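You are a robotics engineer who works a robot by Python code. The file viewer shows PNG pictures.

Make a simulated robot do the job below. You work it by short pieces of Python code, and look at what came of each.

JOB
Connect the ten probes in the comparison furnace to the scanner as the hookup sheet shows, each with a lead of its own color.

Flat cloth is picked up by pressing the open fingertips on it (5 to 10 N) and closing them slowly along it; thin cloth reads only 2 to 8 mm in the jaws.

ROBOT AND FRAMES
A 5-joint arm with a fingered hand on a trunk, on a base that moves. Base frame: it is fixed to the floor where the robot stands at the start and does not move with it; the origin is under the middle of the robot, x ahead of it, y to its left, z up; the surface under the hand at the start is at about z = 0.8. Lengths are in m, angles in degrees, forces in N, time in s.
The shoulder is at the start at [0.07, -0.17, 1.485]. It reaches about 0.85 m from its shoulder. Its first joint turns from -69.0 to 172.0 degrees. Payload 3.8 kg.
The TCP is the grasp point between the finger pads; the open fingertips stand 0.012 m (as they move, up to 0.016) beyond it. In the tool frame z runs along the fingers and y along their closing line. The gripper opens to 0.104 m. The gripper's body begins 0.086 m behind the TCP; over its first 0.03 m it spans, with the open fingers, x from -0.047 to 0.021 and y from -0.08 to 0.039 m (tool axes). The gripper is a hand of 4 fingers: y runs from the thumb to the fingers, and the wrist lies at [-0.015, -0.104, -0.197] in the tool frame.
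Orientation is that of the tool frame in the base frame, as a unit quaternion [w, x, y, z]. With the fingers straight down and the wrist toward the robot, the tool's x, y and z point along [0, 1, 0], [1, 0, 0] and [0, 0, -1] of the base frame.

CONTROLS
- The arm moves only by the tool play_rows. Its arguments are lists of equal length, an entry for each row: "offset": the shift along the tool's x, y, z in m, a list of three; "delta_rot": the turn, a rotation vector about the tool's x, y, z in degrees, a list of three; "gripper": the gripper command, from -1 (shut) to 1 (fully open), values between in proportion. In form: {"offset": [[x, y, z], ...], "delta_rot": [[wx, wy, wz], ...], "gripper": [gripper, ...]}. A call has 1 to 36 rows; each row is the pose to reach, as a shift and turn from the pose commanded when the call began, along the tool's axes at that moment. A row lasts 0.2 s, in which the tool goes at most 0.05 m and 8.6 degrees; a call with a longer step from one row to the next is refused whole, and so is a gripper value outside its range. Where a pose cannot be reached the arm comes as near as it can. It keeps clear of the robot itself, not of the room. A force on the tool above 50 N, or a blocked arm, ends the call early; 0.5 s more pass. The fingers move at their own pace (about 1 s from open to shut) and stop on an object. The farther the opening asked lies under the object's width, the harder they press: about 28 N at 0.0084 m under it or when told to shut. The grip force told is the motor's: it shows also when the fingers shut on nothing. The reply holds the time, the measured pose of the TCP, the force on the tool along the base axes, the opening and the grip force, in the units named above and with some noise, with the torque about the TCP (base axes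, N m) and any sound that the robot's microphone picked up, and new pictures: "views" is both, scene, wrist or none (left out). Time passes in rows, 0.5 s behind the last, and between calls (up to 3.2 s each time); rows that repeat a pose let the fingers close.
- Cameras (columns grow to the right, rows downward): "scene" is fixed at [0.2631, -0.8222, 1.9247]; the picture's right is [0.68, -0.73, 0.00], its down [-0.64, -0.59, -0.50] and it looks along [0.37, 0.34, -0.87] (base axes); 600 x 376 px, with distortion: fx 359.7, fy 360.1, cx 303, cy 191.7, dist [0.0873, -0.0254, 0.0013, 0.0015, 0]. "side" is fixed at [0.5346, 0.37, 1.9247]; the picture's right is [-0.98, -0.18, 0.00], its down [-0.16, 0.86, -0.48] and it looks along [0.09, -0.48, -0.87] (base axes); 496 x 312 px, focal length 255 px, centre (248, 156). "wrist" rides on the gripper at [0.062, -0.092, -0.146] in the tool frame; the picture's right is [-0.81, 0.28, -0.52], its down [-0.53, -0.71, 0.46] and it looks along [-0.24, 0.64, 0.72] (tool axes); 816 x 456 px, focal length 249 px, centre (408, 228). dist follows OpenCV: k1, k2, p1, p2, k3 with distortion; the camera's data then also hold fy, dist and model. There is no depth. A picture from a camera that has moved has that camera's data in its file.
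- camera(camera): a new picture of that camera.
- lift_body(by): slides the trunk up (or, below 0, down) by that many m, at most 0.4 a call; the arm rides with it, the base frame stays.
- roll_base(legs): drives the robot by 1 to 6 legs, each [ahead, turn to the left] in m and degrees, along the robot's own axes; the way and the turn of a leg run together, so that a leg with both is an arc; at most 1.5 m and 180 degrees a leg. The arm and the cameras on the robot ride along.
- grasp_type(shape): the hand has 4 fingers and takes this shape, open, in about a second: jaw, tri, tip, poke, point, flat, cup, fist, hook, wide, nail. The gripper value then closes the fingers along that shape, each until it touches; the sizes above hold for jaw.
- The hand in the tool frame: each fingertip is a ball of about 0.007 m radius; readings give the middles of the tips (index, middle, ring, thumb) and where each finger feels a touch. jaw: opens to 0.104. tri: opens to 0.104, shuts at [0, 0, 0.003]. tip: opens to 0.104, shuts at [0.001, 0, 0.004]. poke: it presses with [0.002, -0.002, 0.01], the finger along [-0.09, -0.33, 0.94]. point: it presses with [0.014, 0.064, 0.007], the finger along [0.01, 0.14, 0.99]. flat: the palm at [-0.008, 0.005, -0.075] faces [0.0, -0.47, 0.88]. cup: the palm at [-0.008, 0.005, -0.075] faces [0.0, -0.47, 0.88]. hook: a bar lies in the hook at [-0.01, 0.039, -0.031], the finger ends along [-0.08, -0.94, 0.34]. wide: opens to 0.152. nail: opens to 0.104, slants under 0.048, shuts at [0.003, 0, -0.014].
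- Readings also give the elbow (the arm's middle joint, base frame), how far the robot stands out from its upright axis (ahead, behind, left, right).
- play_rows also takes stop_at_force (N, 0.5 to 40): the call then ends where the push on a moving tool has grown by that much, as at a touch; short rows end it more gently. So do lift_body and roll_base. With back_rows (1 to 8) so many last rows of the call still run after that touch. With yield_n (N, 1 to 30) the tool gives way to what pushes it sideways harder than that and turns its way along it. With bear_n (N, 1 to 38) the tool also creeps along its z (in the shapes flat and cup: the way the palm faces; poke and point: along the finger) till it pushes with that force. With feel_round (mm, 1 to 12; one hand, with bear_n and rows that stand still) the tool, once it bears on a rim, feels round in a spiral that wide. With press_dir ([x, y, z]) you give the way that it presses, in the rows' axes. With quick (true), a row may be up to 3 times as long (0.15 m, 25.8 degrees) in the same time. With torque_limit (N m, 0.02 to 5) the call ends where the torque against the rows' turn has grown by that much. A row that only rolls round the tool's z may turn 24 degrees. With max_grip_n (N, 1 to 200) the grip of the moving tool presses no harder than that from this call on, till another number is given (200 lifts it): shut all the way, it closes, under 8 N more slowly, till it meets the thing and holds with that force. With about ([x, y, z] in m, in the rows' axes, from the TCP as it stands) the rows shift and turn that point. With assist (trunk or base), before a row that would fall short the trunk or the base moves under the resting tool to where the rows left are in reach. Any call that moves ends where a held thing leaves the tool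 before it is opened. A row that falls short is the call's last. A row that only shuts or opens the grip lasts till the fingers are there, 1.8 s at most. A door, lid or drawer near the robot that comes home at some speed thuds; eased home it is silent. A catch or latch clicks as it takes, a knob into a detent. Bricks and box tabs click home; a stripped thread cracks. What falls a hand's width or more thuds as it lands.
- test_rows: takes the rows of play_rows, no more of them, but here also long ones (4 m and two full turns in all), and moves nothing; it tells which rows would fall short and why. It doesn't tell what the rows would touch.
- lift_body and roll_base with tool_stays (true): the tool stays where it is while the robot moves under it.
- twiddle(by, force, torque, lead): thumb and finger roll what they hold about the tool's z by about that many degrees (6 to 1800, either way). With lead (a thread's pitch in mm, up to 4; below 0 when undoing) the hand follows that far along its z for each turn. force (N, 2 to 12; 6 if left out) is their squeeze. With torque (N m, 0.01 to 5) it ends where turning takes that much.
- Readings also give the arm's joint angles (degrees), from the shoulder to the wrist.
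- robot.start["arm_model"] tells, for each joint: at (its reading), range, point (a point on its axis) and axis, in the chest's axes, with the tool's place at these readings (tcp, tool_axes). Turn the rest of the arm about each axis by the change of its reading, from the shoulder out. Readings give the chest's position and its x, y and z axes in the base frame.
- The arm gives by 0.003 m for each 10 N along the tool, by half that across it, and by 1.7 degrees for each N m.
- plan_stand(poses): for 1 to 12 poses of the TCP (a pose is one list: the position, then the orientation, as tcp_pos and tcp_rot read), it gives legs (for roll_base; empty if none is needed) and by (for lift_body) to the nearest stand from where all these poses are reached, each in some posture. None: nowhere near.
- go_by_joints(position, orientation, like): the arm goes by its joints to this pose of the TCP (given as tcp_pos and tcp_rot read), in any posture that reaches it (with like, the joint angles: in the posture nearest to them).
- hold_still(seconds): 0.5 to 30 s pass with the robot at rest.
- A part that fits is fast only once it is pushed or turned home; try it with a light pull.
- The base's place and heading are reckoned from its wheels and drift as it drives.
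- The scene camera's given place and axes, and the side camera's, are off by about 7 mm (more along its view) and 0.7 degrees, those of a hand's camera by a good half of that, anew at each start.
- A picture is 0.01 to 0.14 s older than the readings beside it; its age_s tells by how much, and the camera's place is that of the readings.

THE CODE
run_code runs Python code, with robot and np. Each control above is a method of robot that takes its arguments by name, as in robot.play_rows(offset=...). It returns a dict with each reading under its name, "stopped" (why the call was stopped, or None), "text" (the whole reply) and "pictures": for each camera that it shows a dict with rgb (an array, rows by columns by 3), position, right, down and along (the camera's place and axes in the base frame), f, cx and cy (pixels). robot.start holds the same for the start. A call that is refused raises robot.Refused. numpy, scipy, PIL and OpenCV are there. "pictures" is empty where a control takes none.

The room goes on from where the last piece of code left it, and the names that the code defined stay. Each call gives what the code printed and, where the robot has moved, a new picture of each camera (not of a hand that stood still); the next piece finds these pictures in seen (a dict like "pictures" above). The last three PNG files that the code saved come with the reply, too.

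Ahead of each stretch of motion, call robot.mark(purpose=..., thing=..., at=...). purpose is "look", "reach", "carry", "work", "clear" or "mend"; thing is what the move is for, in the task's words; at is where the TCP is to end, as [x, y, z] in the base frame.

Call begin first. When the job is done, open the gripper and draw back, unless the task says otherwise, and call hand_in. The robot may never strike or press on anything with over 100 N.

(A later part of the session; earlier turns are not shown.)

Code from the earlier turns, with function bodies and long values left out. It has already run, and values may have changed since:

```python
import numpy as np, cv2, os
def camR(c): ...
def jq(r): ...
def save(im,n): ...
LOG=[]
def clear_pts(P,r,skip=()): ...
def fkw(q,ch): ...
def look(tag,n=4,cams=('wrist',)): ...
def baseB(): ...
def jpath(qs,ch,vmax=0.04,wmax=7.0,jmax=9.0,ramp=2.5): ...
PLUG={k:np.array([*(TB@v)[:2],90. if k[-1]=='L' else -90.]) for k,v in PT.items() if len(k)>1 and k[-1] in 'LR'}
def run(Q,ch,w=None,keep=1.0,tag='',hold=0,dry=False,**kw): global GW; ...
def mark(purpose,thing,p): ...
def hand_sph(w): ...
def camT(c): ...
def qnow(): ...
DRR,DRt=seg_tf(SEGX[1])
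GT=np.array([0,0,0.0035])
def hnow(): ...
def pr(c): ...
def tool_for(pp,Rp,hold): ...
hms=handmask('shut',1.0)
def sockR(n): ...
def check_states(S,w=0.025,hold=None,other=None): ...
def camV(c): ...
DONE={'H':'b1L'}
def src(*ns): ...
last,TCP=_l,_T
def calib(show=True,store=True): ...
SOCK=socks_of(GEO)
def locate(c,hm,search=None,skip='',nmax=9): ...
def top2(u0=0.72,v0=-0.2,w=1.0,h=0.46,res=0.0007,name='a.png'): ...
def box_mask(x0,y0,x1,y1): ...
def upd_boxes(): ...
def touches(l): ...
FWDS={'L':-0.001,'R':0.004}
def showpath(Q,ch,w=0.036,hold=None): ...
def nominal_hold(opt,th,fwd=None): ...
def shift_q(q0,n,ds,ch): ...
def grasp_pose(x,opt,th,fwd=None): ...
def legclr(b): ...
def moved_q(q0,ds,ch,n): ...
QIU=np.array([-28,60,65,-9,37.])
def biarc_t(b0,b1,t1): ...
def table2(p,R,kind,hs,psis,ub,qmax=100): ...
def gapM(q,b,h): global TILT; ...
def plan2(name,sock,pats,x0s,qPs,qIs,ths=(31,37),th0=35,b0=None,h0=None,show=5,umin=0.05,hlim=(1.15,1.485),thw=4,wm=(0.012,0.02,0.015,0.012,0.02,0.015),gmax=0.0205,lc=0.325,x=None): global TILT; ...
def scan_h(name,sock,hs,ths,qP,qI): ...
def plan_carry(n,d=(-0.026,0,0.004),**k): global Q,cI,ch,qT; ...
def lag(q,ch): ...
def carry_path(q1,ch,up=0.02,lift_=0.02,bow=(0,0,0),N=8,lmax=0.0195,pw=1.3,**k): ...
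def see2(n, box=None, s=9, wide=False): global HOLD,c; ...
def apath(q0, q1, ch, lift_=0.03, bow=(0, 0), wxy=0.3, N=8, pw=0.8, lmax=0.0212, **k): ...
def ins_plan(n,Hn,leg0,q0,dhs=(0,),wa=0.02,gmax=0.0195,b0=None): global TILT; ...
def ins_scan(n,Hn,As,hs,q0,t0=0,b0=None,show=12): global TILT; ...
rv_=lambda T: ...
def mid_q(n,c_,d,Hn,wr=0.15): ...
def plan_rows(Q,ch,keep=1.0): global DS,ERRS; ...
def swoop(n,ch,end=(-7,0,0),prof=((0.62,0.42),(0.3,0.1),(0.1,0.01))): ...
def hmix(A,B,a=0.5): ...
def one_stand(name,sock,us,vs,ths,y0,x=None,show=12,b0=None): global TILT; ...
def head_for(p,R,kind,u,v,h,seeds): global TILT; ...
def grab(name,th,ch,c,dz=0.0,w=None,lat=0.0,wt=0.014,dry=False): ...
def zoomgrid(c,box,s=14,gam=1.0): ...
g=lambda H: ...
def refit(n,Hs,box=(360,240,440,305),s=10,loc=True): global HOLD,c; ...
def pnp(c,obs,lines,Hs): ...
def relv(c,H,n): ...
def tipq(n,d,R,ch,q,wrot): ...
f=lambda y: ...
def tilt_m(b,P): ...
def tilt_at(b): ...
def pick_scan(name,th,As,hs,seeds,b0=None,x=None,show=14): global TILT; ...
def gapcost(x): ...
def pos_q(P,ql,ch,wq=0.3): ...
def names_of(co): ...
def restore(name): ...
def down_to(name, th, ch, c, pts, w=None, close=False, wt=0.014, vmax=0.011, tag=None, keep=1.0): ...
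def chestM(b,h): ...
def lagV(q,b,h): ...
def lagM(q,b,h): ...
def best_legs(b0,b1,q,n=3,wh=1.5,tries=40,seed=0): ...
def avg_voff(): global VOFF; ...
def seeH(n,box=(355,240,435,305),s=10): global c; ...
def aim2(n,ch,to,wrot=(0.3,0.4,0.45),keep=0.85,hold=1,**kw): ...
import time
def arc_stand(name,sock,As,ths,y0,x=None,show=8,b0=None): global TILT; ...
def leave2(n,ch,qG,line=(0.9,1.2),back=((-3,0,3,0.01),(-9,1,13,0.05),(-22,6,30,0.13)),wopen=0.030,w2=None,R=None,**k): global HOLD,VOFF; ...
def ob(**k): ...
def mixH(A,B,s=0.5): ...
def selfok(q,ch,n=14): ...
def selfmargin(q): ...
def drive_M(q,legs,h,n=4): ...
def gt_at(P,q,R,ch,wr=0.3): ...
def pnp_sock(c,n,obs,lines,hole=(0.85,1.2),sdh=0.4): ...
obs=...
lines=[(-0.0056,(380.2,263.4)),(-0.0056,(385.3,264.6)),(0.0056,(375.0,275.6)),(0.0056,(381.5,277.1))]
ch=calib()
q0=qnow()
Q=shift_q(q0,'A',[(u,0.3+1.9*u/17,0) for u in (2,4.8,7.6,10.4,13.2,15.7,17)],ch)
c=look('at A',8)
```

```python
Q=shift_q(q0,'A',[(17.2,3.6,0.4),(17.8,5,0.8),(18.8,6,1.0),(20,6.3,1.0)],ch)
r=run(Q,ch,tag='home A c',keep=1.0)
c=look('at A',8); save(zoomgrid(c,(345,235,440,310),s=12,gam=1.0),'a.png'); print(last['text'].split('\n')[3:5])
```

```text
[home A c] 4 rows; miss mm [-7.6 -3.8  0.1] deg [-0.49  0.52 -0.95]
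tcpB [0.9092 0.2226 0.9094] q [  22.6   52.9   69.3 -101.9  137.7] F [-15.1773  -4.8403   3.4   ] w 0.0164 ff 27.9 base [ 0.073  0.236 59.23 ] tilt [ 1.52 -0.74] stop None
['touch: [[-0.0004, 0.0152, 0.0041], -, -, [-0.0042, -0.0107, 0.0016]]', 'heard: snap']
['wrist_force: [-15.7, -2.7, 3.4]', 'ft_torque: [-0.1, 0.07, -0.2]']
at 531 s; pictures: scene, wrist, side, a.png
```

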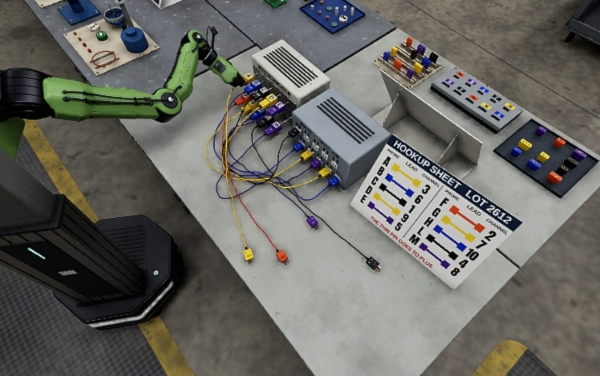

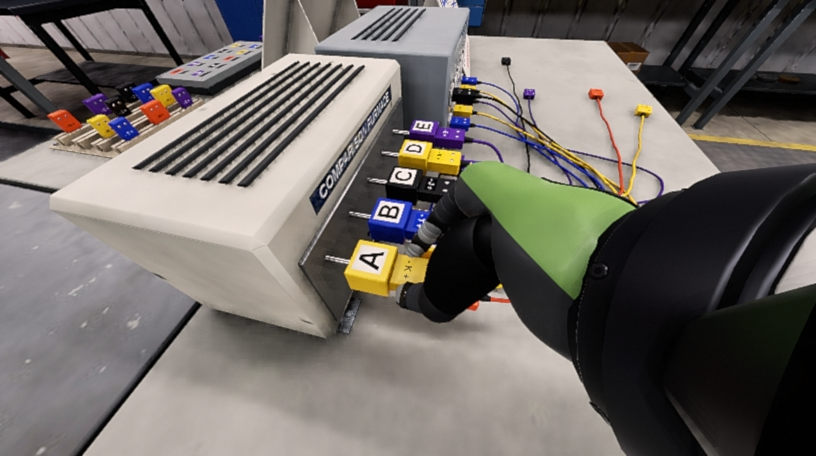

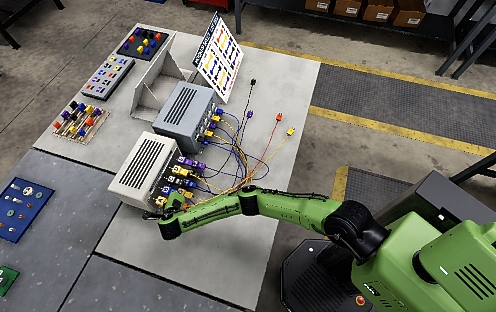

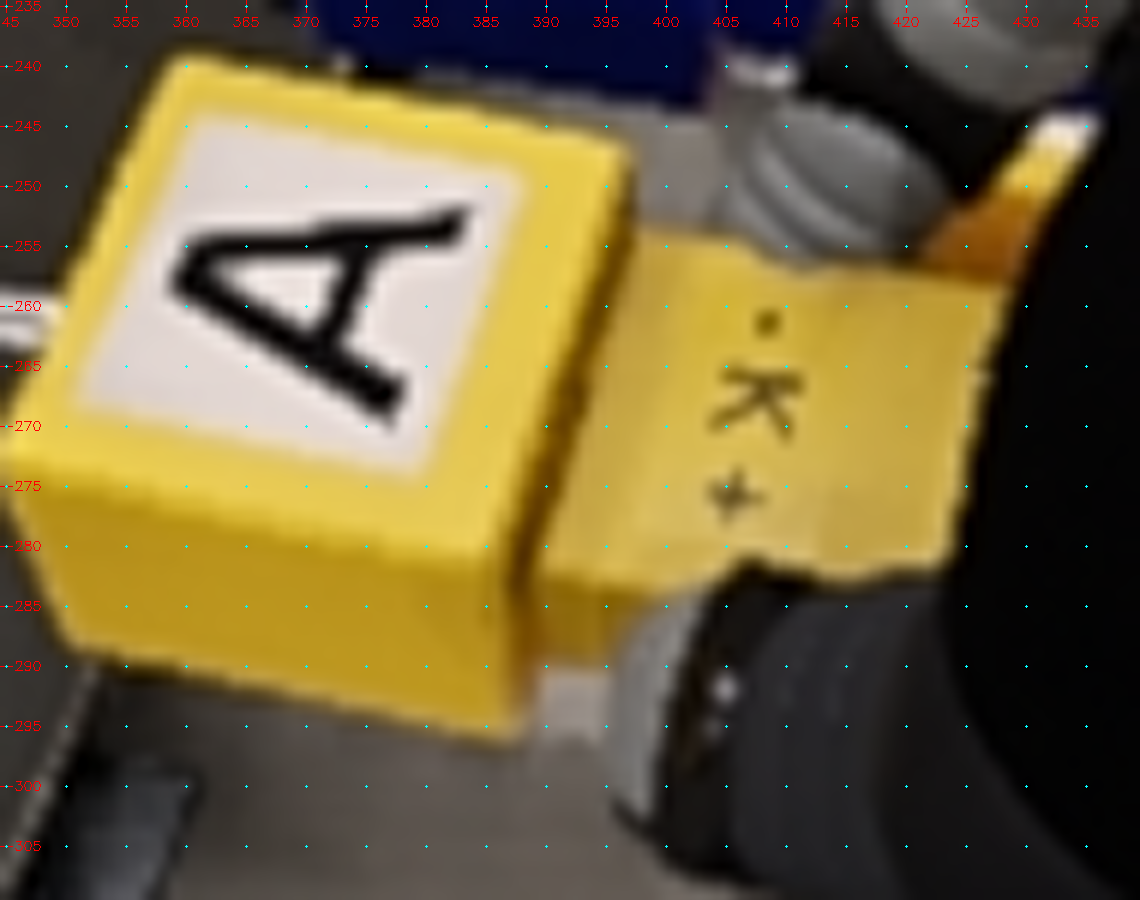

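```python
DONE['A']='y3L'; upd_boxes(); TILT=tilt_at(baseB()); qA0=q0.copy()
top2(u0=0.70,v0=-0.35,w=0.8,h=0.5,res=0.0006)
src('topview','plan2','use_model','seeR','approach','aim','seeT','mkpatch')
print({k:v.round(3) for k,v in PLUG.items() if k[-1]=='R'})
```

```text
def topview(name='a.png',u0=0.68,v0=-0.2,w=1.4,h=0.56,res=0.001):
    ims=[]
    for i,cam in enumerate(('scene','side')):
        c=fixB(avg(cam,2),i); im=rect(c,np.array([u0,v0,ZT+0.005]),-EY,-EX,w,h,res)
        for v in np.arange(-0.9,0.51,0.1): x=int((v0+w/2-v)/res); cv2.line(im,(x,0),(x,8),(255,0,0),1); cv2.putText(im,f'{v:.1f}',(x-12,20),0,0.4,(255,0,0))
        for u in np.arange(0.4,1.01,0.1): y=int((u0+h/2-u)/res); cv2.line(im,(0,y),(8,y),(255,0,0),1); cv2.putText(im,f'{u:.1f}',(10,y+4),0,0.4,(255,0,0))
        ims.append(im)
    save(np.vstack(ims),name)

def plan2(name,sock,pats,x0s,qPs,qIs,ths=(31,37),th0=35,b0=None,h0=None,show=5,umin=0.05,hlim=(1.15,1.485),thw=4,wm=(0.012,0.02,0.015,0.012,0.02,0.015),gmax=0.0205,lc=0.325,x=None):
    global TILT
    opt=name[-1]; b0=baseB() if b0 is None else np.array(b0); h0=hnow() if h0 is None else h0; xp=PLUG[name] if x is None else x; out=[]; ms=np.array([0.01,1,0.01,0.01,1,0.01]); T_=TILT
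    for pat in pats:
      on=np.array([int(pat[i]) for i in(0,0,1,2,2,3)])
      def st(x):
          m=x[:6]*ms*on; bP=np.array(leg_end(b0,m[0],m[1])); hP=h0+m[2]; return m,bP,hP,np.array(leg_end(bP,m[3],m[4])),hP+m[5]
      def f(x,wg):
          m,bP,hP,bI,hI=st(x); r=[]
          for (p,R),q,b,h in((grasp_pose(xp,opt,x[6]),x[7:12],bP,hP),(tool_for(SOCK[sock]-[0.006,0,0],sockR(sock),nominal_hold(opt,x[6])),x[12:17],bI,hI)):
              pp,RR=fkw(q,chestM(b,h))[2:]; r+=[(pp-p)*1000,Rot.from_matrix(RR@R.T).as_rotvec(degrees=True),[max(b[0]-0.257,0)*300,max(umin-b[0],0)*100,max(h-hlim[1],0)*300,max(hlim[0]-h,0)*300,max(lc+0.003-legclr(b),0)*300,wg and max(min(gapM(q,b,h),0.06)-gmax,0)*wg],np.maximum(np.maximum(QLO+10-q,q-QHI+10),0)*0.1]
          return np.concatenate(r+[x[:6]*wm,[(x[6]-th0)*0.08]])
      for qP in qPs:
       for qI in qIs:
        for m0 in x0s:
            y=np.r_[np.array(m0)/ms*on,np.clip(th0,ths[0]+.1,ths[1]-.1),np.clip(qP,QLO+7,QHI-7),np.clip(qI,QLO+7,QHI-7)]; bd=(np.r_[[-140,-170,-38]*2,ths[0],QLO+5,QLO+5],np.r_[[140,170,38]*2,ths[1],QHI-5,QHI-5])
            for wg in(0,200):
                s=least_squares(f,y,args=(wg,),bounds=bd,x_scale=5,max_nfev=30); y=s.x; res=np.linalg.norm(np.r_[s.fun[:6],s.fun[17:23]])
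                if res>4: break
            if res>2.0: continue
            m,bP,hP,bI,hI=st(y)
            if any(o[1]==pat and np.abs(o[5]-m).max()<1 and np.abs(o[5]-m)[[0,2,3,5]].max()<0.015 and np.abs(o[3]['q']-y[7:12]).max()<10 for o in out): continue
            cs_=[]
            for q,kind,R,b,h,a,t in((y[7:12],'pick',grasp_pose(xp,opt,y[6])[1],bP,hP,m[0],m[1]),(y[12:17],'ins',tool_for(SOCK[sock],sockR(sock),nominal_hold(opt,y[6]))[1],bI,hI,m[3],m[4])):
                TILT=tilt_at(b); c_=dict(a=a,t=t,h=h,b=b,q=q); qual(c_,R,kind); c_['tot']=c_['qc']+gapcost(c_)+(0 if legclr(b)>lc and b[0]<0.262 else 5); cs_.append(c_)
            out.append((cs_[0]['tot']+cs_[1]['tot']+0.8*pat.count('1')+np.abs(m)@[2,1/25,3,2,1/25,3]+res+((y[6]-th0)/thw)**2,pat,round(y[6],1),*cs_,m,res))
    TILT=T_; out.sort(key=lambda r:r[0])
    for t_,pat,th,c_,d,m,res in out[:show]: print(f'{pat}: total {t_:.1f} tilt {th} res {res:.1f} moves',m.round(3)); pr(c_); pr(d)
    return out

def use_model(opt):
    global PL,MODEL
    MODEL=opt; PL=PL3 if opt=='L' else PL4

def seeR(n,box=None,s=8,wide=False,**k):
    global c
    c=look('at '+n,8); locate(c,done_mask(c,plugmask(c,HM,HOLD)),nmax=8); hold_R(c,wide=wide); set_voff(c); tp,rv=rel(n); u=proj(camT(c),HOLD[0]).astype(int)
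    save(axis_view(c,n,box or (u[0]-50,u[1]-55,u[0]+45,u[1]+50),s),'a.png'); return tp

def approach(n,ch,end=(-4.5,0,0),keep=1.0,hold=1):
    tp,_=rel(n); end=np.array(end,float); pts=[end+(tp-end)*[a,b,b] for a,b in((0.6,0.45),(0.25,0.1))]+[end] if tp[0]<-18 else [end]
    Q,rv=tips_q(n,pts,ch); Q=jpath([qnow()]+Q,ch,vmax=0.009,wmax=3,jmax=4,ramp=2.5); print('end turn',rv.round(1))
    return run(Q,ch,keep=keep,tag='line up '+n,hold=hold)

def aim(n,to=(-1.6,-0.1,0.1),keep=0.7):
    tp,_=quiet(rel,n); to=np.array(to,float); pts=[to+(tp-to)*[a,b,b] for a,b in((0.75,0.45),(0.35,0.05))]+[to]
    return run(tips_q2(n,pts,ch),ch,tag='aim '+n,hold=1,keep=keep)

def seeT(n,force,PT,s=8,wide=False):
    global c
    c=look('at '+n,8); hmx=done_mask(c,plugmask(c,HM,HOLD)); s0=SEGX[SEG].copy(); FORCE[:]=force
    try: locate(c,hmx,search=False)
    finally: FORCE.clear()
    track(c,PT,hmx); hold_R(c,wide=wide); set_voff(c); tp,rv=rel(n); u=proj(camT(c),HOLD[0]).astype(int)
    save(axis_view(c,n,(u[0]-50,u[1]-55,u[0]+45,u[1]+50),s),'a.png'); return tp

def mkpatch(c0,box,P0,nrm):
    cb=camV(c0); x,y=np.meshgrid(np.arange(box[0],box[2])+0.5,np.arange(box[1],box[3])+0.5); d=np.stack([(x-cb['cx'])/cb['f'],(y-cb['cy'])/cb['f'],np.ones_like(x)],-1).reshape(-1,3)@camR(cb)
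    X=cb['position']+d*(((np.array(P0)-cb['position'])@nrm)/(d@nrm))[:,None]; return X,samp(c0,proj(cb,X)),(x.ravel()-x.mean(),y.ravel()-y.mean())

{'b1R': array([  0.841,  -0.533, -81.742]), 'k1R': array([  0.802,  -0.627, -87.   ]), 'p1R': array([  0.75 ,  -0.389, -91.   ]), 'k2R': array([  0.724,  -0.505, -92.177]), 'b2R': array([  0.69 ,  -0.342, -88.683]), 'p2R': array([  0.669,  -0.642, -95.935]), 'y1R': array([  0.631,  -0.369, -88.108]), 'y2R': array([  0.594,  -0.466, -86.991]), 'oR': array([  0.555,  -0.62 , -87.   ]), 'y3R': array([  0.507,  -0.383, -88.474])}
at 531 s; pictures: a.png
```

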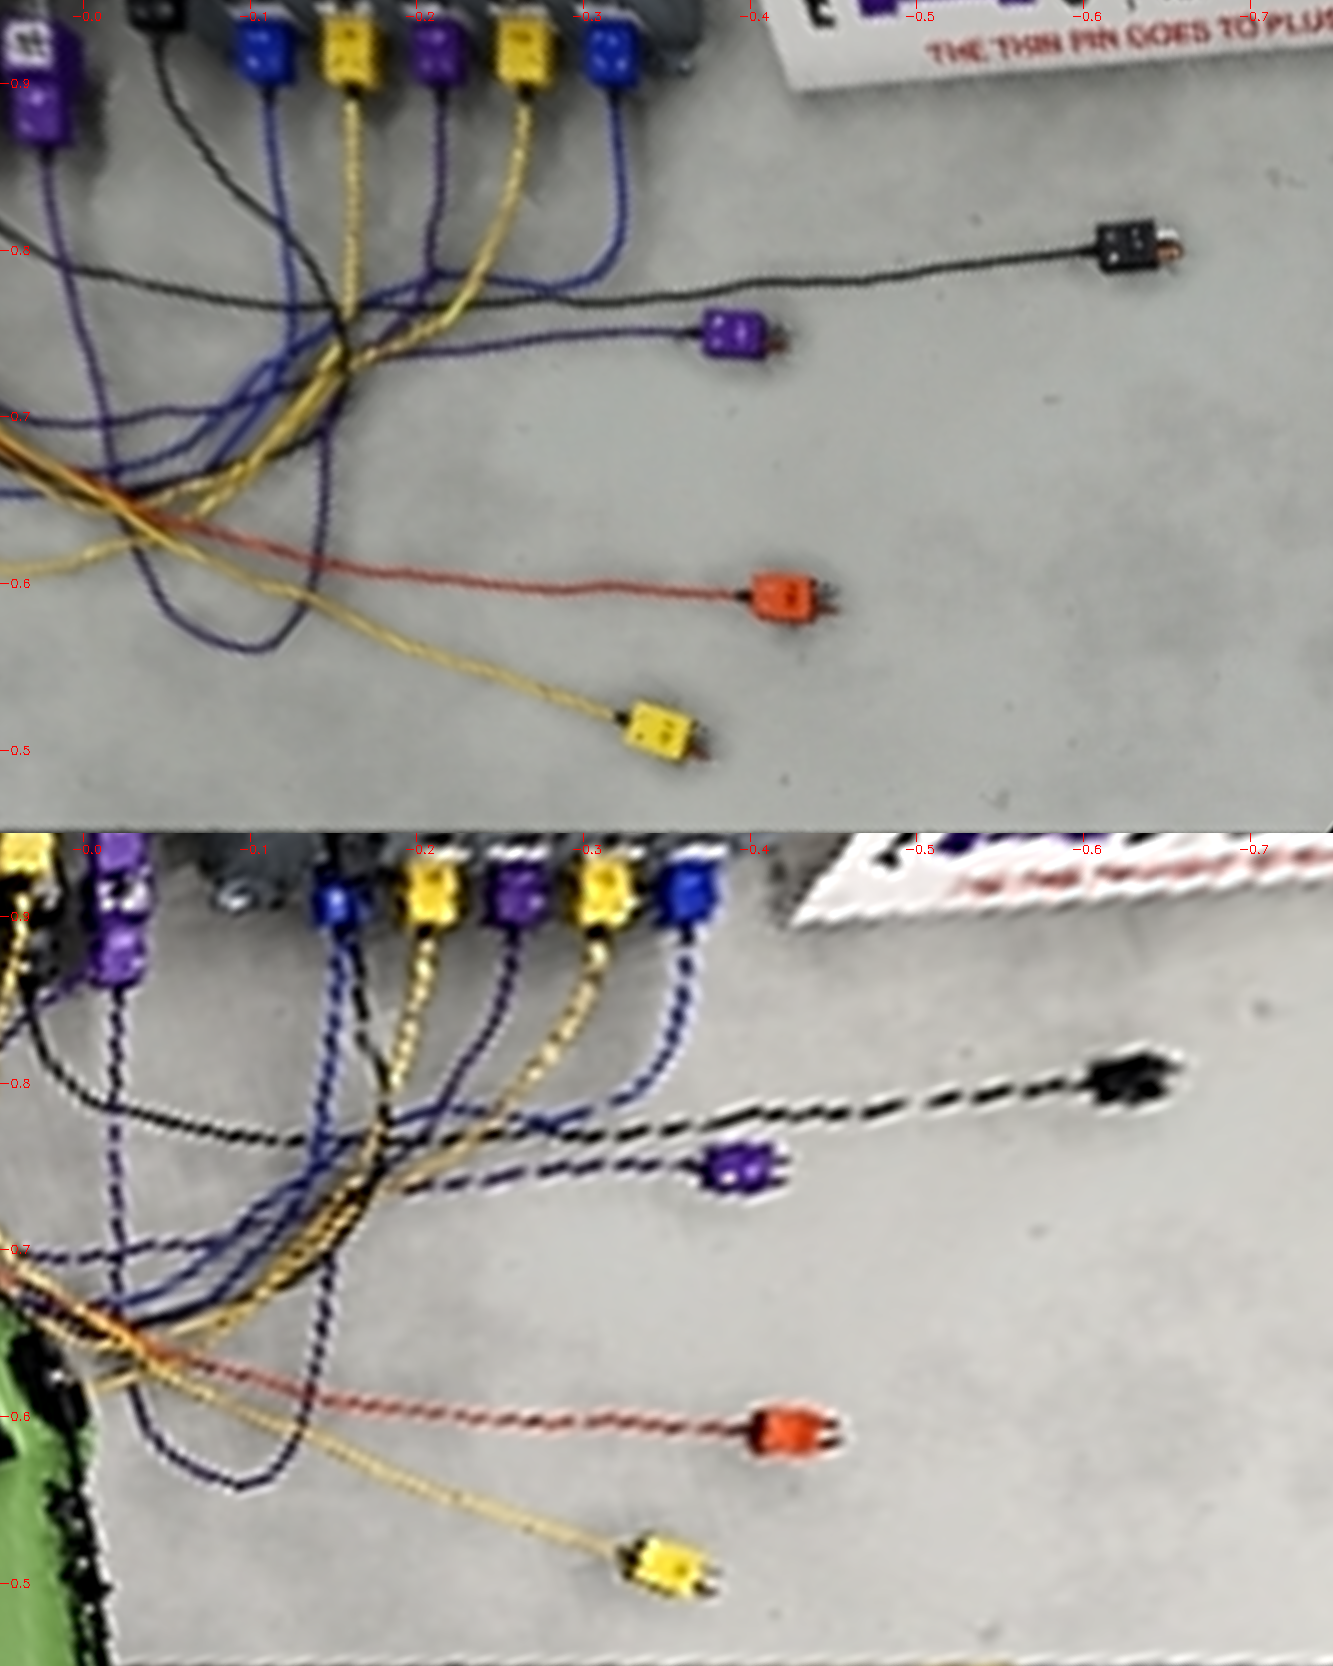

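```python
PLUG['oR']=np.array([0.591,-0.420,-92.]); PLUG['y3R']=np.array([0.511,-0.347,-108.]); PLUG['p1R']=np.array([0.749,-0.391,-91.]); PLUG['k1R']=np.array([0.803,-0.627,-87.])
for i,l in enumerate(LOG):
    rd=l if isinstance(l,dict) else l[1]; tg=rd.get('tag','') if isinstance(l,dict) else l[0]
    if isinstance(tg,str) and (tg.startswith('pinch') and 'R' in tg or tg in('home 6','home 7','home 8','home 9','home 10','home 1')):
        t=[x for x in rd['text'].split('\n') if x.startswith('robot x') or x.startswith('chest pos')]; print(i,tg,np.round(jq(rd)),t)
print(QIU, DRR)
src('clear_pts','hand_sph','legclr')
H=hand_sph(0.017)
for th in (35,38,41):
    p,R=tool_for(SOCK['4'],sockR('4'),nominal_hold('R',th)); P=p+H[:,:3]@R.T
    for nm,s in (('plug 5',SOCK['5']),('plug 3',SOCK['3'])):
        lo=np.array([s[0]-0.046,s[1]-0.013,s[2]-0.0065]); hi=np.array([s[0],s[1]+0.013,s[2]+0.0065]); d=np.linalg.norm(np.maximum(np.maximum(lo-P,P-hi),0),axis=1)-H[:,3]; print(th,nm,d.min().round(4),end=' | ')
    print('panel',(SOCK['4'][0]-(P[:,0]+H[:,3]).max()).round(4),clear_pts(P,H[:,3],skip=('table',)))
```

```text
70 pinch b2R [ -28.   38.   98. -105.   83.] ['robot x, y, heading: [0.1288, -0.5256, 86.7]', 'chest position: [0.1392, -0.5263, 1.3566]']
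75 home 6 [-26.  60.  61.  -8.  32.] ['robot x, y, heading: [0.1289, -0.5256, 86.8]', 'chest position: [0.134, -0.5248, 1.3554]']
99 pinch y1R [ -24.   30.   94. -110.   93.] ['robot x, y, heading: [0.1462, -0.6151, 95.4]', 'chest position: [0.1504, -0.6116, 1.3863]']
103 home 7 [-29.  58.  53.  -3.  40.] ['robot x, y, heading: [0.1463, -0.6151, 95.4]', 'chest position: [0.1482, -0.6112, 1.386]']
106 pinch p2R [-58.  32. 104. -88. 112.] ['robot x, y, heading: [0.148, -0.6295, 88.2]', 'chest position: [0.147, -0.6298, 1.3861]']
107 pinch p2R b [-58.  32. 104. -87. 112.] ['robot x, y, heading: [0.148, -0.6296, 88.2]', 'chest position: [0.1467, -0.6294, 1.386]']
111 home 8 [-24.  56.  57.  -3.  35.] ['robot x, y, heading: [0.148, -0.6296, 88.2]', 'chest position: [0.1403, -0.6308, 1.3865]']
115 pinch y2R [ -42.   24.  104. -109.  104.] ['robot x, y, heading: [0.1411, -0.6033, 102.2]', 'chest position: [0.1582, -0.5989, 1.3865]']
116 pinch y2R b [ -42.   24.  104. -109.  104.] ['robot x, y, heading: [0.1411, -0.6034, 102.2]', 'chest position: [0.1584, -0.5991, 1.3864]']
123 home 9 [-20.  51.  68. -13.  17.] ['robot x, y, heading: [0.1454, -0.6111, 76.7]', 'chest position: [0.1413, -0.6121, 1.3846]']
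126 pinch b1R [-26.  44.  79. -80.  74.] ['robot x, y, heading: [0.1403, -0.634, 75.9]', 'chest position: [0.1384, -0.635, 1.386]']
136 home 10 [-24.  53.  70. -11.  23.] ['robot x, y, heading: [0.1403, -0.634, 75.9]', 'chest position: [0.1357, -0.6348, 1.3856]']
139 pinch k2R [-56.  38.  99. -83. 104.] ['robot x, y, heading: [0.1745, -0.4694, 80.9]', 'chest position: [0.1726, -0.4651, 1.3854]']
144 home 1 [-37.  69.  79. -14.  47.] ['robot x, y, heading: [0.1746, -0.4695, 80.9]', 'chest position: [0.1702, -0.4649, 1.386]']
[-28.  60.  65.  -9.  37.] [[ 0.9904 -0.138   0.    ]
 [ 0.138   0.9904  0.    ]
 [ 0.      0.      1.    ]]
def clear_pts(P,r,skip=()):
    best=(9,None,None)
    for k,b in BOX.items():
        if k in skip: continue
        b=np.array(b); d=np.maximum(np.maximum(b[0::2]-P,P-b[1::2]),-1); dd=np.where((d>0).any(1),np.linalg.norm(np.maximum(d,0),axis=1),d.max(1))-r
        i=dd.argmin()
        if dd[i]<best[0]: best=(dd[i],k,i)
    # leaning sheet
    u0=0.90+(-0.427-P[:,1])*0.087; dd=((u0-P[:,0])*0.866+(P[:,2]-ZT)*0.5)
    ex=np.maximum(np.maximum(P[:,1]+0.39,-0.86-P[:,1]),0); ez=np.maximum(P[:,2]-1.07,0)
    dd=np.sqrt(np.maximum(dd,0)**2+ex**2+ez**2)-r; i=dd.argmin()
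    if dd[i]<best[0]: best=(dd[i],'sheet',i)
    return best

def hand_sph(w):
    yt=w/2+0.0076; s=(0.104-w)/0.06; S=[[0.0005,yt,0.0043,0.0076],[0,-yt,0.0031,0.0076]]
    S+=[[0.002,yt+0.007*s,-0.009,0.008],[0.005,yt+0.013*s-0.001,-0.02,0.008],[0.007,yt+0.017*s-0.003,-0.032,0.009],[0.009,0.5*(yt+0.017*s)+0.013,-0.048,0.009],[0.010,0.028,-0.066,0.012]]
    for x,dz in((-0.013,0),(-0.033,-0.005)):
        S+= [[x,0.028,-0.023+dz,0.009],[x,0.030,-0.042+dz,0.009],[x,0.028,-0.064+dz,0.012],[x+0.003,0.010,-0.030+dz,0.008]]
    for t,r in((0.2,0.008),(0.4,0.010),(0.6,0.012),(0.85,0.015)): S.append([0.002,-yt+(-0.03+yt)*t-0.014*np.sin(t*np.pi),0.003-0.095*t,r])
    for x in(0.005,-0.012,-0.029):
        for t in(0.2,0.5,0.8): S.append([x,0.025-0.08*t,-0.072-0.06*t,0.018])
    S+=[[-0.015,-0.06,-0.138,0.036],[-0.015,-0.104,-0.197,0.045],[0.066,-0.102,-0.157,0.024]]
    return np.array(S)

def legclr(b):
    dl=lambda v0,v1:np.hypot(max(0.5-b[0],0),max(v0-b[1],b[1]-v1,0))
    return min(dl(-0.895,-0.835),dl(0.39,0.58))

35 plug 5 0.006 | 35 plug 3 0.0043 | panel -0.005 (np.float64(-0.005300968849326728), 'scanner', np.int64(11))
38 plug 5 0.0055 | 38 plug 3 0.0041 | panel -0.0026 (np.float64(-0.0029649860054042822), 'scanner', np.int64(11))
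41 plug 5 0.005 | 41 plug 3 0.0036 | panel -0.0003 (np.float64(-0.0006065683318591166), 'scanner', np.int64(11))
at 531 s; pictures: none, as the robot has not moved
```

```python
print(FWDS); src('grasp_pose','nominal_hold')
t0=time.time(); OSR={}
for nm,sk,vs in (('oR','2',[-0.4,-0.45,-0.5,-0.55,-0.6,-0.65]),('y3R','3',[-0.4,-0.45,-0.5,-0.55,-0.6,-0.65]),('p1R','5',[-0.4,-0.45,-0.5,-0.55,-0.6,-0.65]),('k1R','4',[-0.4,-0.45,-0.5,-0.55,-0.6,-0.65])):
    print('####',nm); OSR[nm]=one_stand(nm,sk,[0.15,0.2,0.25],vs,[40],[90,139,-40,35,100,-100,95,-33,65,72,-10,42],show=5,b0=np.array([0.25,-0.5,90]))
print(time.time()-t0)
```

```text
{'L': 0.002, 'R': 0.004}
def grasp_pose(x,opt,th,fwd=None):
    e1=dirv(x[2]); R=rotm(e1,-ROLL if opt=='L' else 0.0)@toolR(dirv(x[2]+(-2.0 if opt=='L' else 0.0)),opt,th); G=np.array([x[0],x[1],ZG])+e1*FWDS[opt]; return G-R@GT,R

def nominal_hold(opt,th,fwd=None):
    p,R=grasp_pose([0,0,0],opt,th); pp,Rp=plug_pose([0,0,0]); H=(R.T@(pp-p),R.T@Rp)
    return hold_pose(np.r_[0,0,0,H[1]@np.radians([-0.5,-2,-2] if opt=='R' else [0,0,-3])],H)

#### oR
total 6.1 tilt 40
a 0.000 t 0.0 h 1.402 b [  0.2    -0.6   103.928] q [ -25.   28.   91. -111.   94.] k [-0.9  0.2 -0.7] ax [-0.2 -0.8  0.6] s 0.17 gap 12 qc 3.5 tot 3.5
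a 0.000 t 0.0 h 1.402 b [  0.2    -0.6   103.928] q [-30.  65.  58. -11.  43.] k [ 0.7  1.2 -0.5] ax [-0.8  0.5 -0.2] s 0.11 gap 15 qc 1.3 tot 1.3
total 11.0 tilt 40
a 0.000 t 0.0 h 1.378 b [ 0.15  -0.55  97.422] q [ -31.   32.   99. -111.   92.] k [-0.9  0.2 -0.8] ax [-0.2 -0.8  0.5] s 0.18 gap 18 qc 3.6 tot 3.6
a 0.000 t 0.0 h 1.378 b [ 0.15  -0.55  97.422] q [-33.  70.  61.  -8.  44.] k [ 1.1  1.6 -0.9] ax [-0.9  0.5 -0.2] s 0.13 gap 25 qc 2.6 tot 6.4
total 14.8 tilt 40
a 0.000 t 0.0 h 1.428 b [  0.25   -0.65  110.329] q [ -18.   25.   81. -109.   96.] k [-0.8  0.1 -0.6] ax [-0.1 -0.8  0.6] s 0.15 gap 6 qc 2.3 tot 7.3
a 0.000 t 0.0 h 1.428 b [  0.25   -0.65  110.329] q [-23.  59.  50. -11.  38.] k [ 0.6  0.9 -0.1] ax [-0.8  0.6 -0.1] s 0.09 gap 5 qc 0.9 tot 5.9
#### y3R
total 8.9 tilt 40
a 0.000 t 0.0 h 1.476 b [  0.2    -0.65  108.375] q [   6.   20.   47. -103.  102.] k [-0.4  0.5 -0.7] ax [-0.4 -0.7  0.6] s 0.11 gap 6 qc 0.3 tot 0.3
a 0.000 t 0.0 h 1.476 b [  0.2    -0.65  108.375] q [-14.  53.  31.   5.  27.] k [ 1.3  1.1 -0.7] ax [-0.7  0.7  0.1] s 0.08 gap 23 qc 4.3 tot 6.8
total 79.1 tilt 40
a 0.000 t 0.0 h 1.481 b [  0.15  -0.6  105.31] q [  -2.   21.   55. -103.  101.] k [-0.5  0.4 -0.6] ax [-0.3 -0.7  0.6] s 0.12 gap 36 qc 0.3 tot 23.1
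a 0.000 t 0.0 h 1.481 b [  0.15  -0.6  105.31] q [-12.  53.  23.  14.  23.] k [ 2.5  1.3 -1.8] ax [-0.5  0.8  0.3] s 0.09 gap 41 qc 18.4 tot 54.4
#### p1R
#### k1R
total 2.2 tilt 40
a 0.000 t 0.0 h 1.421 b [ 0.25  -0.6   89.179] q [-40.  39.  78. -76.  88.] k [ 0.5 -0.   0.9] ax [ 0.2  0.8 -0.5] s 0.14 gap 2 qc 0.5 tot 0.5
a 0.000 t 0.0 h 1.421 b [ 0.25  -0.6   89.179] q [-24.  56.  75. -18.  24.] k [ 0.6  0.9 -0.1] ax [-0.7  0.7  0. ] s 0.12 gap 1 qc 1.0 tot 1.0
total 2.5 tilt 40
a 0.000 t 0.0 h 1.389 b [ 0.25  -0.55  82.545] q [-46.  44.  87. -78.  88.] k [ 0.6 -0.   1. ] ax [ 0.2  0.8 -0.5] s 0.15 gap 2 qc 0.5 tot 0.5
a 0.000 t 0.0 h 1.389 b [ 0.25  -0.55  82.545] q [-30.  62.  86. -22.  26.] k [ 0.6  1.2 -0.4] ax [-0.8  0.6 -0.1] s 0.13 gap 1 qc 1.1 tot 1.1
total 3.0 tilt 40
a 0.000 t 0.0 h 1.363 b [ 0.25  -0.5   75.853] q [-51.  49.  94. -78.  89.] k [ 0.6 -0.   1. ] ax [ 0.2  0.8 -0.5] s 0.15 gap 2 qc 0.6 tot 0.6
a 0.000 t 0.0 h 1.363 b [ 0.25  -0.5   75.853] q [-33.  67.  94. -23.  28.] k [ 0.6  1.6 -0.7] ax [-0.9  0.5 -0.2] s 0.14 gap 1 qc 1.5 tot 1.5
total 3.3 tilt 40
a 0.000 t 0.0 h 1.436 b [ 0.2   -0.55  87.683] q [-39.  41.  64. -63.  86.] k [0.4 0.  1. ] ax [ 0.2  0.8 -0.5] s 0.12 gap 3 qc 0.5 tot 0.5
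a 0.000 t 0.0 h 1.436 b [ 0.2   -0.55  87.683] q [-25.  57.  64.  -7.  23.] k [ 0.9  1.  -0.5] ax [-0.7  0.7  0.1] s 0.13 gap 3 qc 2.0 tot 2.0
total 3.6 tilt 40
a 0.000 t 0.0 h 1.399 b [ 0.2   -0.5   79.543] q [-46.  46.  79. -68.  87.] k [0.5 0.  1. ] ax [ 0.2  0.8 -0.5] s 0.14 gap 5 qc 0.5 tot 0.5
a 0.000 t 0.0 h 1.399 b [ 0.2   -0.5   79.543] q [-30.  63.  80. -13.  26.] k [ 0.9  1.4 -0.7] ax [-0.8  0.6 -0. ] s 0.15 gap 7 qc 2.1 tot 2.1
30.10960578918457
at 531 s; pictures: none, as the robot has not moved
```

```python
SPR=[[90,-40,35,100,-100,95],[105,-20,25,85,-108,95],[75,-30,45,90,-90,75]]; SIR=[[90,-30,62,72,-12,35]]
def tableR(h,th=40,us=(0.2,0.25),vs=(-0.35,-0.4,-0.45,-0.5,-0.55,-0.6,-0.65),names=(('oR','2'),('y3R','3'),('p1R','5'),('k1R','4'))):
    for u in us:
        print('u',u,'h',h,' '*4,'   '.join(f'{v:12.2f}' for v in vs))
        for nm,sk in names:
            for lab,G_,kind,seeds in ((nm,grasp_pose(PLUG[nm],'R',th),'pick',SPR),(sk,tool_for(SOCK[sk]-[0.006,0,0],sockR(sk),nominal_hold('R',th)),'ins',SIR)):
                row=[]
                for v in vs:
                    x=head_for(*G_,kind,u,v,h,seeds); row.append(f"{x['b'][2]:5.0f}({x['qc']:4.1f},{x['gap']*1000:2.0f})" if x else ' '*14)
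                print(f'{lab:12s}',' '.join(row))
t0=time.time(); tableR(1.39); print(time.time()-t0, [round(legclr([0.25,v]),3) for v in (-0.55,-0.6,-0.62,-0.65)])
```

```text
u 0.2 h 1.39             -0.35          -0.40          -0.45          -0.50          -0.55          -0.60          -0.65
oR                            110( 1.5,19)   105( 0.3,15)   103( 1.4,13)   103( 3.6,12)                              
2               74( 2.5, 8)    79( 2.1, 7)    85( 1.8, 4)    91( 1.6, 3)    97( 1.4, 8)   103( 1.3,14)   110( 1.4,21)
y3R            101( 3.5,15)                                                                                          
3               69( 3.4, 9)    74( 2.6, 8)    79( 2.1, 7)    85( 1.8, 4)    91( 1.6, 3)    97( 1.4, 8)   103( 1.3,14)
p1R             82( 0.6, 6)    84( 0.6, 6)    86( 0.6, 5)    88( 0.5, 3)    92( 0.5, 3)    95( 0.5, 3)    98( 0.6, 2)
5               60( 7.2,12)    64( 4.8,10)    69( 3.4, 9)    74( 2.6, 8)    79( 2.1, 6)    85( 1.8, 4)    91( 1.6, 3)
k1R                            89( 2.9, 3)    79( 0.4, 5)    77( 0.5, 5)    78( 0.6, 5)    80( 0.6, 5)    83( 0.6, 4)
4               64( 4.8,10)    69( 3.4, 9)    74( 2.6, 8)    79( 2.1, 7)    85( 1.8, 4)    91( 1.6, 3)    97( 1.4, 8)
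u 0.25 h 1.39             -0.35          -0.40          -0.45          -0.50          -0.55          -0.60          -0.65
oR                            120( 2.9,12)   112( 0.3, 8)   108( 2.2, 6)                                             
2               72( 1.8, 1)    77( 1.4, 1)    83( 1.1, 1)    88( 0.9, 1)    95( 0.8, 1)   102( 0.7, 1)   109( 0.7, 4)
y3R            108( 3.4, 6)                                                                                          
3               67( 2.4, 1)    72( 1.8, 1)    77( 1.4, 1)    83( 1.1, 1)    88( 0.9, 1)    95( 0.8, 1)   102( 0.7, 1)
p1R             86( 0.5, 2)    87( 0.5, 2)    89( 0.5, 2)    91( 0.5, 2)    94( 0.5, 2)    96( 0.5, 2)   100( 0.5, 2)
5               57( 5.3, 3)    62( 3.5, 2)    67( 2.4, 1)    72( 1.8, 1)    77( 1.4, 1)    83( 1.1, 1)    88( 0.9, 1)
k1R                                           89( 3.5, 1)    84( 0.4, 2)    83( 0.5, 2)    84( 0.6, 2)    85( 0.6, 2)
4               62( 3.5, 2)    67( 2.4, 1)    72( 1.8, 1)    77( 1.4, 1)    83( 1.1, 1)    88( 0.9, 1)    95( 0.8, 1)
21.01278066635132 [np.float64(0.379), np.float64(0.343), np.float64(0.33), np.float64(0.311)]
at 531 s; pictures: none, as the robot has not moved
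```

```python
t0=time.time()
for h in (1.39,1.43,1.47): tableR(h,us=(0.2,0.24),vs=(-0.25,-0.3,-0.35,-0.4,-0.45,-0.5,-0.55,-0.6),names=(('y3R','3'),))
print(time.time()-t0)
```

```text
u 0.2 h 1.39             -0.25          -0.30          -0.35          -0.40          -0.45          -0.50          -0.55          -0.60
y3R            109( 3.1,20)   103( 0.4,16)   101( 3.5,15)                                                                           
3               60( 7.2,12)    64( 4.8,11)    69( 3.4, 9)    74( 2.6, 8)    79( 2.1, 7)    85( 1.8, 4)    91( 1.6, 3)    97( 1.4, 8)
u 0.24 h 1.39             -0.25          -0.30          -0.35          -0.40          -0.45          -0.50          -0.55          -0.60
y3R            115( 3.4,13)   110( 0.3,10)   106( 3.4, 8)                                                                           
3               58( 5.6, 4)    62( 3.7, 3)    67( 2.6, 3)    72( 1.9, 2)    78( 1.5, 1)    83( 1.2, 1)    89( 1.0, 1)    95( 0.9, 1)
u 0.2 h 1.43             -0.25          -0.30          -0.35          -0.40          -0.45          -0.50          -0.55          -0.60
y3R            112( 0.7,22)   106( 0.2,18)   103( 0.3,16)   102( 2.4,15)                                                            
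3               63( 5.8,15)    67( 4.1,13)    71( 3.1,12)    76( 2.5,10)    81( 2.1, 7)    87( 1.9, 3)    93( 1.7, 5)    98( 1.5,11)
u 0.24 h 1.43             -0.25          -0.30          -0.35          -0.40          -0.45          -0.50          -0.55          -0.60
y3R            119( 0.9,15)   112( 0.2,12)   108( 0.3, 9)   106( 2.9, 7)                                                            
3               61( 4.6, 6)    65( 3.3, 5)    69( 2.4, 4)    74( 1.9, 2)    79( 1.6, 1)    85( 1.3, 1)    90( 1.1, 1)    97( 1.0, 1)
u 0.2 h 1.47             -0.25          -0.30          -0.35          -0.40          -0.45          -0.50          -0.55          -0.60
y3R            114( 0.1,23)   109( 0.2,20)   106( 0.2,18)   105( 0.2,16)   104( 0.5,15)   104( 1.2,14)   105( 1.5,13)   106( 1.2,11)
3               66( 5.2,18)    70( 4.0,16)    74( 3.2,13)    78( 2.7,11)    84( 2.5, 7)    90( 2.5, 3)    94( 2.3, 8)   100( 2.3,14)
u 0.24 h 1.47             -0.25          -0.30          -0.35          -0.40          -0.45          -0.50          -0.55          -0.60
y3R            119( 0.1,16)   114( 0.1,12)   110( 0.2,10)   108( 0.2, 9)   107( 0.7, 8)   107( 1.7, 7)   107( 2.2, 7)   108( 1.7, 6)
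3               64( 4.1, 8)    68( 3.1, 6)    72( 2.5, 4)    76( 2.1, 2)    81( 1.8, 1)    86( 1.6, 1)    91( 1.4, 0)    97( 1.4, 0)
17.62212872505188
at 531 s; pictures: none, as the robot has not moved
```

```python
SPR=[[90,-40,35,90,-90,95],[105,-5,22,60,-103,100],[80,-20,40,60,-70,80]]
for h in (1.45,1.47): tableR(h,us=(0.23,0.25),vs=(-0.45,-0.5,-0.55,-0.58,-0.61))
```

```text
u 0.23 h 1.45             -0.45          -0.50          -0.55          -0.58          -0.61
oR             116( 0.2,14)   112( 0.3,12)   111( 0.3,10)   110( 0.3,10)   110( 0.3, 9)
2               86( 1.6, 1)    92( 1.4, 1)    98( 1.3, 2)   101( 1.3, 5)   106( 1.3, 8)
y3R            105( 2.7, 9)                                                            
3               81( 1.8, 1)    86( 1.6, 1)    92( 1.4, 1)    95( 1.4, 1)    99( 1.3, 2)
p1R             95( 0.5, 2)    97( 0.5, 3)    99( 0.5, 3)   100( 0.6, 3)   102( 0.6, 2)
5               71( 2.6, 6)    76( 2.1, 3)    81( 1.8, 0)    84( 1.7, 1)    87( 1.5, 1)
k1R            119( 2.6,42)   100( 0.3, 3)    94( 0.4, 2)    93( 0.5, 2)    93( 0.5, 2)
4               76( 2.1, 4)    81( 1.8, 1)    86( 1.6, 1)    89( 1.4, 1)    93( 1.4, 1)
u 0.25 h 1.45             -0.45          -0.50          -0.55          -0.58          -0.61
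oR             118( 0.2,11)   114( 0.2, 8)   112( 0.3, 7)   112( 0.3, 7)   112( 0.4, 6)
2               84( 1.3, 1)    90( 1.1, 1)    96( 1.0, 0)   100( 1.0, 0)   105( 1.1, 1)
y3R            107( 3.0, 5)                                                            
3               79( 1.5, 1)    84( 1.3, 1)    90( 1.1, 1)    93( 1.1, 0)    97( 1.0, 0)
p1R             96( 0.4, 2)    98( 0.5, 2)   100( 0.5, 2)   101( 0.5, 2)   103( 0.6, 2)
5               70( 2.3, 2)    75( 1.9, 1)    79( 1.5, 1)    82( 1.4, 1)    85( 1.3, 1)
k1R                           104( 0.2, 2)    97( 0.4, 2)    95( 0.4, 2)    95( 0.4, 2)
4               75( 1.9, 1)    79( 1.5, 1)    84( 1.3, 1)    87( 1.2, 1)    91( 1.1, 1)
u 0.23 h 1.47             -0.45          -0.50          -0.55          -0.58          -0.61
oR             118( 0.2,15)   114( 0.2,13)   112( 0.3,11)   112( 0.3,10)   112( 0.3, 9)
2               87( 1.7, 1)    92( 1.6, 1)    98( 1.6, 2)   102( 1.7, 6)   106( 1.9,10)
y3R            106( 0.6,10)   106( 1.5, 9)   107( 2.0, 8)   107( 1.9, 8)   108( 1.4, 7)
3               82( 1.9, 0)    87( 1.7, 1)    92( 1.6, 1)    96( 1.6, 0)   100( 1.6, 3)
p1R             98( 0.5, 3)    99( 0.5, 3)   101( 0.6, 3)   103( 0.7, 2)   105( 0.8, 1)
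5               72( 2.6, 6)    77( 2.2, 3)    82( 2.0, 0)    85( 1.8, 1)    88( 1.7, 1)
k1R                           110( 0.4, 7)   100( 0.4, 3)    98( 0.4, 2)    97( 0.5, 2)
4               77( 2.2, 3)    82( 1.9, 0)    87( 1.7, 1)    90( 1.7, 1)    94( 1.6, 0)
u 0.25 h 1.47             -0.45          -0.50          -0.55          -0.58          -0.61
oR             120( 0.2,12)   116( 0.2, 9)   114( 0.2, 8)   113( 0.3, 7)   113( 0.3, 7)
2               85( 1.4, 1)    90( 1.3, 0)    96( 1.2, 0)   100( 1.3, 0)   105( 1.4, 2)
y3R            108( 0.8, 6)   107( 1.8, 5)   108( 2.3, 5)   108( 2.2, 5)   109( 1.7, 5)
3               80( 1.6, 1)    85( 1.4, 1)    90( 1.3, 0)    93( 1.3, 0)    97( 1.3, 0)
p1R             99( 0.4, 2)   100( 0.5, 2)   102( 0.5, 2)   103( 0.6, 2)   105( 0.7, 2)
5               71( 2.3, 2)    76( 2.0, 1)    80( 1.6, 1)    83( 1.5, 1)    86( 1.4, 1)
k1R                           113( 0.3, 6)   102( 0.3, 2)   100( 0.4, 2)    99( 0.4, 2)
4               76( 1.9, 1)    80( 1.6, 1)    85( 1.4, 1)    88( 1.3, 1)    91( 1.3, 0)
at 531 s; pictures: none, as the robot has not moved
```

```python
HN=1.478; TH=40; NAME='oR'
cP=head_for(*grasp_pose(PLUG['oR'],'R',TH),'pick',0.243,-0.59,HN,SPR); pr(cP)
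for nm in ('y3R','p1R','k1R'): pr(head_for(*grasp_pose(PLUG[nm],'R',TH),'pick',0.243,-0.59,HN,SPR))
for sk in '2354': pr(head_for(*tool_for(SOCK[sk]-[0.006,0,0],sockR(sk),nominal_hold('R',TH)),'ins',0.243,-0.59,HN,SIR))
b0=baseB(); d=b0[:2]-cP['b'][:2]; mh=np.degrees(np.arctan2(d[1],d[0])); t2=2*(cP['b'][2]-mh); LEGS=[(0,mh-t2/2-b0[2]),(-np.linalg.norm(d)/np.sinc(np.radians(t2)/2/np.pi),t2)]; print(LEGS)
for P,ql in (([0.83,0.24,0.945],[2,58,95,-104,135]),([0.80,0.22,0.95],[-5,60,100,-100,135]),([0.82,0.2,0.95],[-8,62,100,-95,145]),([0.84,0.22,0.945],[0,60,92,-100,145])):
    q=pos_q(np.array(P),np.array(ql,float),ch); print(q.round(),round(lagM(q,b0,hnow())*1000),[x[1] for x in drive_M(q,LEGS,HN,5)])
print(drive_M(q,LEGS,HN,4))
```

```text
a 0.000 t 0.0 h 1.478 b [  0.243  -0.59  113.325] q [-24.  21.  73. -97. 102.] k [-0.7 -0.1 -0.6] ax [-0.  -0.8  0.6] s 0.14 gap 8 qc 0.3 tot 0.3
a 0.000 t 0.0 h 1.478 b [  0.243  -0.59  108.217] q [  -4.   16.   60. -107.  106.] k [-0.6  0.2 -0.5] ax [-0.2 -0.7  0.7] s 0.12 gap 6 qc 1.0 tot 1.0
a 0.000 t 0.0 h 1.478 b [  0.243  -0.59  104.721] q [ -9.  32.  45. -78.  84.] k [-0.2  0.5 -1.2] ax [-0.4 -0.8  0.4] s 0.11 gap 2 qc 0.7 tot 0.7
a 0.000 t 0.0 h 1.478 b [  0.243  -0.59  100.273] q [-37.  32.  53. -59.  93.] k [0.4 0.2 0.9] ax [ 0.1  0.8 -0.6] s 0.10 gap 2 qc 0.4 tot 0.4
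a 0.000 t 0.0 h 1.478 b [  0.243  -0.59  102.819] q [-11.  50.  42.  -4.  20.] k [ 0.8  0.8 -0.2] ax [-0.7  0.7  0.2] s 0.08 gap 2 qc 1.7 tot 1.7
a 0.000 t 0.0 h 1.478 b [ 0.243 -0.59  95.854] q [-14.  48.  52.  -7.  16.] k [ 0.8  0.7 -0.1] ax [-0.6  0.7  0.2] s 0.10 gap 0 qc 1.5 tot 1.5
a 0.000 t 0.0 h 1.478 b [ 0.243 -0.59  84.606] q [-19.  47.  64.  -8.  11.] k [ 0.8  0.7 -0.2] ax [-0.6  0.8  0.3] s 0.12 gap 1 qc 1.6 tot 1.6
a 0.000 t 0.0 h 1.478 b [ 0.243 -0.59  89.787] q [-16.  48.  59.  -8.  13.] k [ 0.8  0.7 -0.1] ax [-0.6  0.8  0.2] s 0.11 gap 0 qc 1.5 tot 1.5
[(0, np.float64(30.68313254766307)), (np.float64(-0.8494568458778246), np.float64(23.41152604767788))]
[  -5.   63.  106. -108.  134.] 8 [14, 28, 28, 28, 28, 28, 28, 28, 13, 6]
[ -21.   72.  116. -109.  132.] 8 [10, 21, 21, 21, 21, 21, 21, 21, 13, 6]
[ -20.   72.  111. -109.  144.] 6 [8, 19, 19, 19, 19, 19, 19, 19, 10, 5]
[  -7.   64.  104. -108.  144.] 6 [12, 26, 26, 26, 26, 26, 26, 26, 11, 5]
[([0.845, 0.215, 1.182], 12, np.float64(0.45)), ([0.843, 0.344, 1.179], 26, np.float64(0.45)), ([0.811, 0.479, 1.179], 26, np.float64(0.45)), ([0.756, 0.606, 1.179], 26, np.float64(0.45)), ([0.756, 0.606, 1.179], 26, np.float64(0.45)), ([0.719, 0.413, 1.179], 26, np.float64(0.6)), ([0.703, 0.216, 1.181], 20, np.float64(0.62)), ([0.691, 0.008, 1.195], 5, np.float64(0.36))]
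at 531 s; pictures: none, as the robot has not moved
```

```python
def leave3(Q0,ch,qG,back=((-3,0,3,0.02),(-9,0,13,0.1),(-22,0,28,0.3)),wopen=0.031,w2=None,far=False,**k):
    q=Q0[-1]; P0=fkw(q,ch)[2]; qs=[q]
    for a,b,z,s in back: qs.append(pos_q(P0+np.array([a,b,z])/1000,q+(qG-q)*s,ch))
    via=list(apath(qs[-1],qG,ch,**k)[2::2][:-1]) if far else []
    Q1=jpath(qs+via+[qG],ch,ramp=3.5); w2=w2 or wopen
    return list(Q0)+[Q0[-1]]+list(Q1),[0]*len(Q0)+[wopen]+[wopen if i<6 else w2 for i in range(len(Q1))]
qG=pos_q(np.array([0.80,0.19,0.955]),np.array([-20,70,108,-102,140.]),ch); print(qG.round(),round(lagM(qG,b0,hnow())*1000),drive_M(qG,LEGS,HN,4))
Q,W=leave3(shift_q(qA0,'A',[(14,3.2,0.5),(8.8,0.8,0)],ch),ch,qG,back=((-3,0,3,0.01),(-9,0,13,0.06),(-22,0,28,0.2)),w2=0.034)
print(np.round(Q,0)); showpath(Q[5:],ch,0.032); run(Q,ch,w=W,keep=0.3,dry=True); print(ERRS)
for q in Q[:10]: print(fkw(q,ch)[2].round(4),check_states([(q,ch)],0.031))
```

```text
[ -33.   81.  116. -110.  136.] 5 [([0.805, 0.185, 1.192], 6, np.float64(0.45)), ([0.809, 0.308, 1.188], 14, np.float64(0.45)), ([0.784, 0.437, 1.188], 14, np.float64(0.45)), ([0.737, 0.56, 1.188], 14, np.float64(0.45)), ([0.737, 0.56, 1.188], 14, np.float64(0.45)), ([0.706, 0.365, 1.188], 14, np.float64(0.6)), ([0.697, 0.166, 1.191], 9, np.float64(0.62)), ([0.692, -0.043, 1.204], 5, np.float64(0.36))]
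[[  21.   53.   71. -102.  138.]
 [  20.   53.   72. -103.  139.]
 [  20.   53.   72. -103.  139.]
 [  19.   54.   74. -104.  139.]
 [  17.   55.   78. -106.  138.]
 [  13.   56.   83. -107.  138.]
 [   8.   59.   89. -107.  138.]
 [   2.   62.   95. -108.  137.]
 [  -4.   65.  100. -108.  137.]
 [ -10.   68.  105. -109.  137.]
 [ -15.   71.  109. -109.  137.]
 [ -21.   74.  112. -109.  136.]
 [ -26.   77.  114. -109.  136.]
 [ -30.   79.  116. -109.  136.]
 [ -32.   81.  116. -110.  136.]
 [ -33.   81.  116. -110.  136.]]
[[0.88, 0.22, 0.94], [0.85, 0.21, 0.95], [0.83, 0.21, 0.96], [0.81, 0.2, 0.96], [0.8, 0.19, 0.96]]
[[8.0, 59.0, 89.0, -107.0, 138.0], [-15.0, 71.0, 109.0, -109.0, 137.0], [-32.0, 81.0, 116.0, -110.0, 136.0]]
11 rows gear 0.017 plug A bench 0.127 arm 0.18 max gap 0.007
dry ok 16 (np.float64(0.013581560240446102), np.float64(6.566612488429992))
[5, 4, 5, 4, 4, 3, 2, 2, 3, 3, 4, 4, 5, 4, 4, 4]
[0.9108 0.2235 0.9088] gear -0.001 plug A bench 0.098 arm 0.17
[0.9056 0.2213 0.9083] gear 0.000 plug B bench 0.098 arm 0.17
[0.9056 0.2213 0.9083] gear 0.000 plug B bench 0.098 arm 0.17
[0.9012 0.2214 0.9133] gear 0.002 plug A bench 0.103 arm 0.17
[0.8959 0.2214 0.9226] gear 0.006 plug A bench 0.112 arm 0.17
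[0.8884 0.2227 0.9322] gear 0.014 plug A bench 0.121 arm 0.18
[0.8787 0.2179 0.9399] gear 0.017 plug A bench 0.127 arm 0.18
[0.8671 0.2133 0.947 ] gear 0.023 plug A bench 0.132 arm 0.19
[0.8545 0.2107 0.9523] gear 0.033 plug A bench 0.136 arm 0.20
[0.8413 0.2089 0.9558] gear 0.045 plug A bench 0.138 arm 0.22
at 531 s; pictures: scene, wrist, side
```

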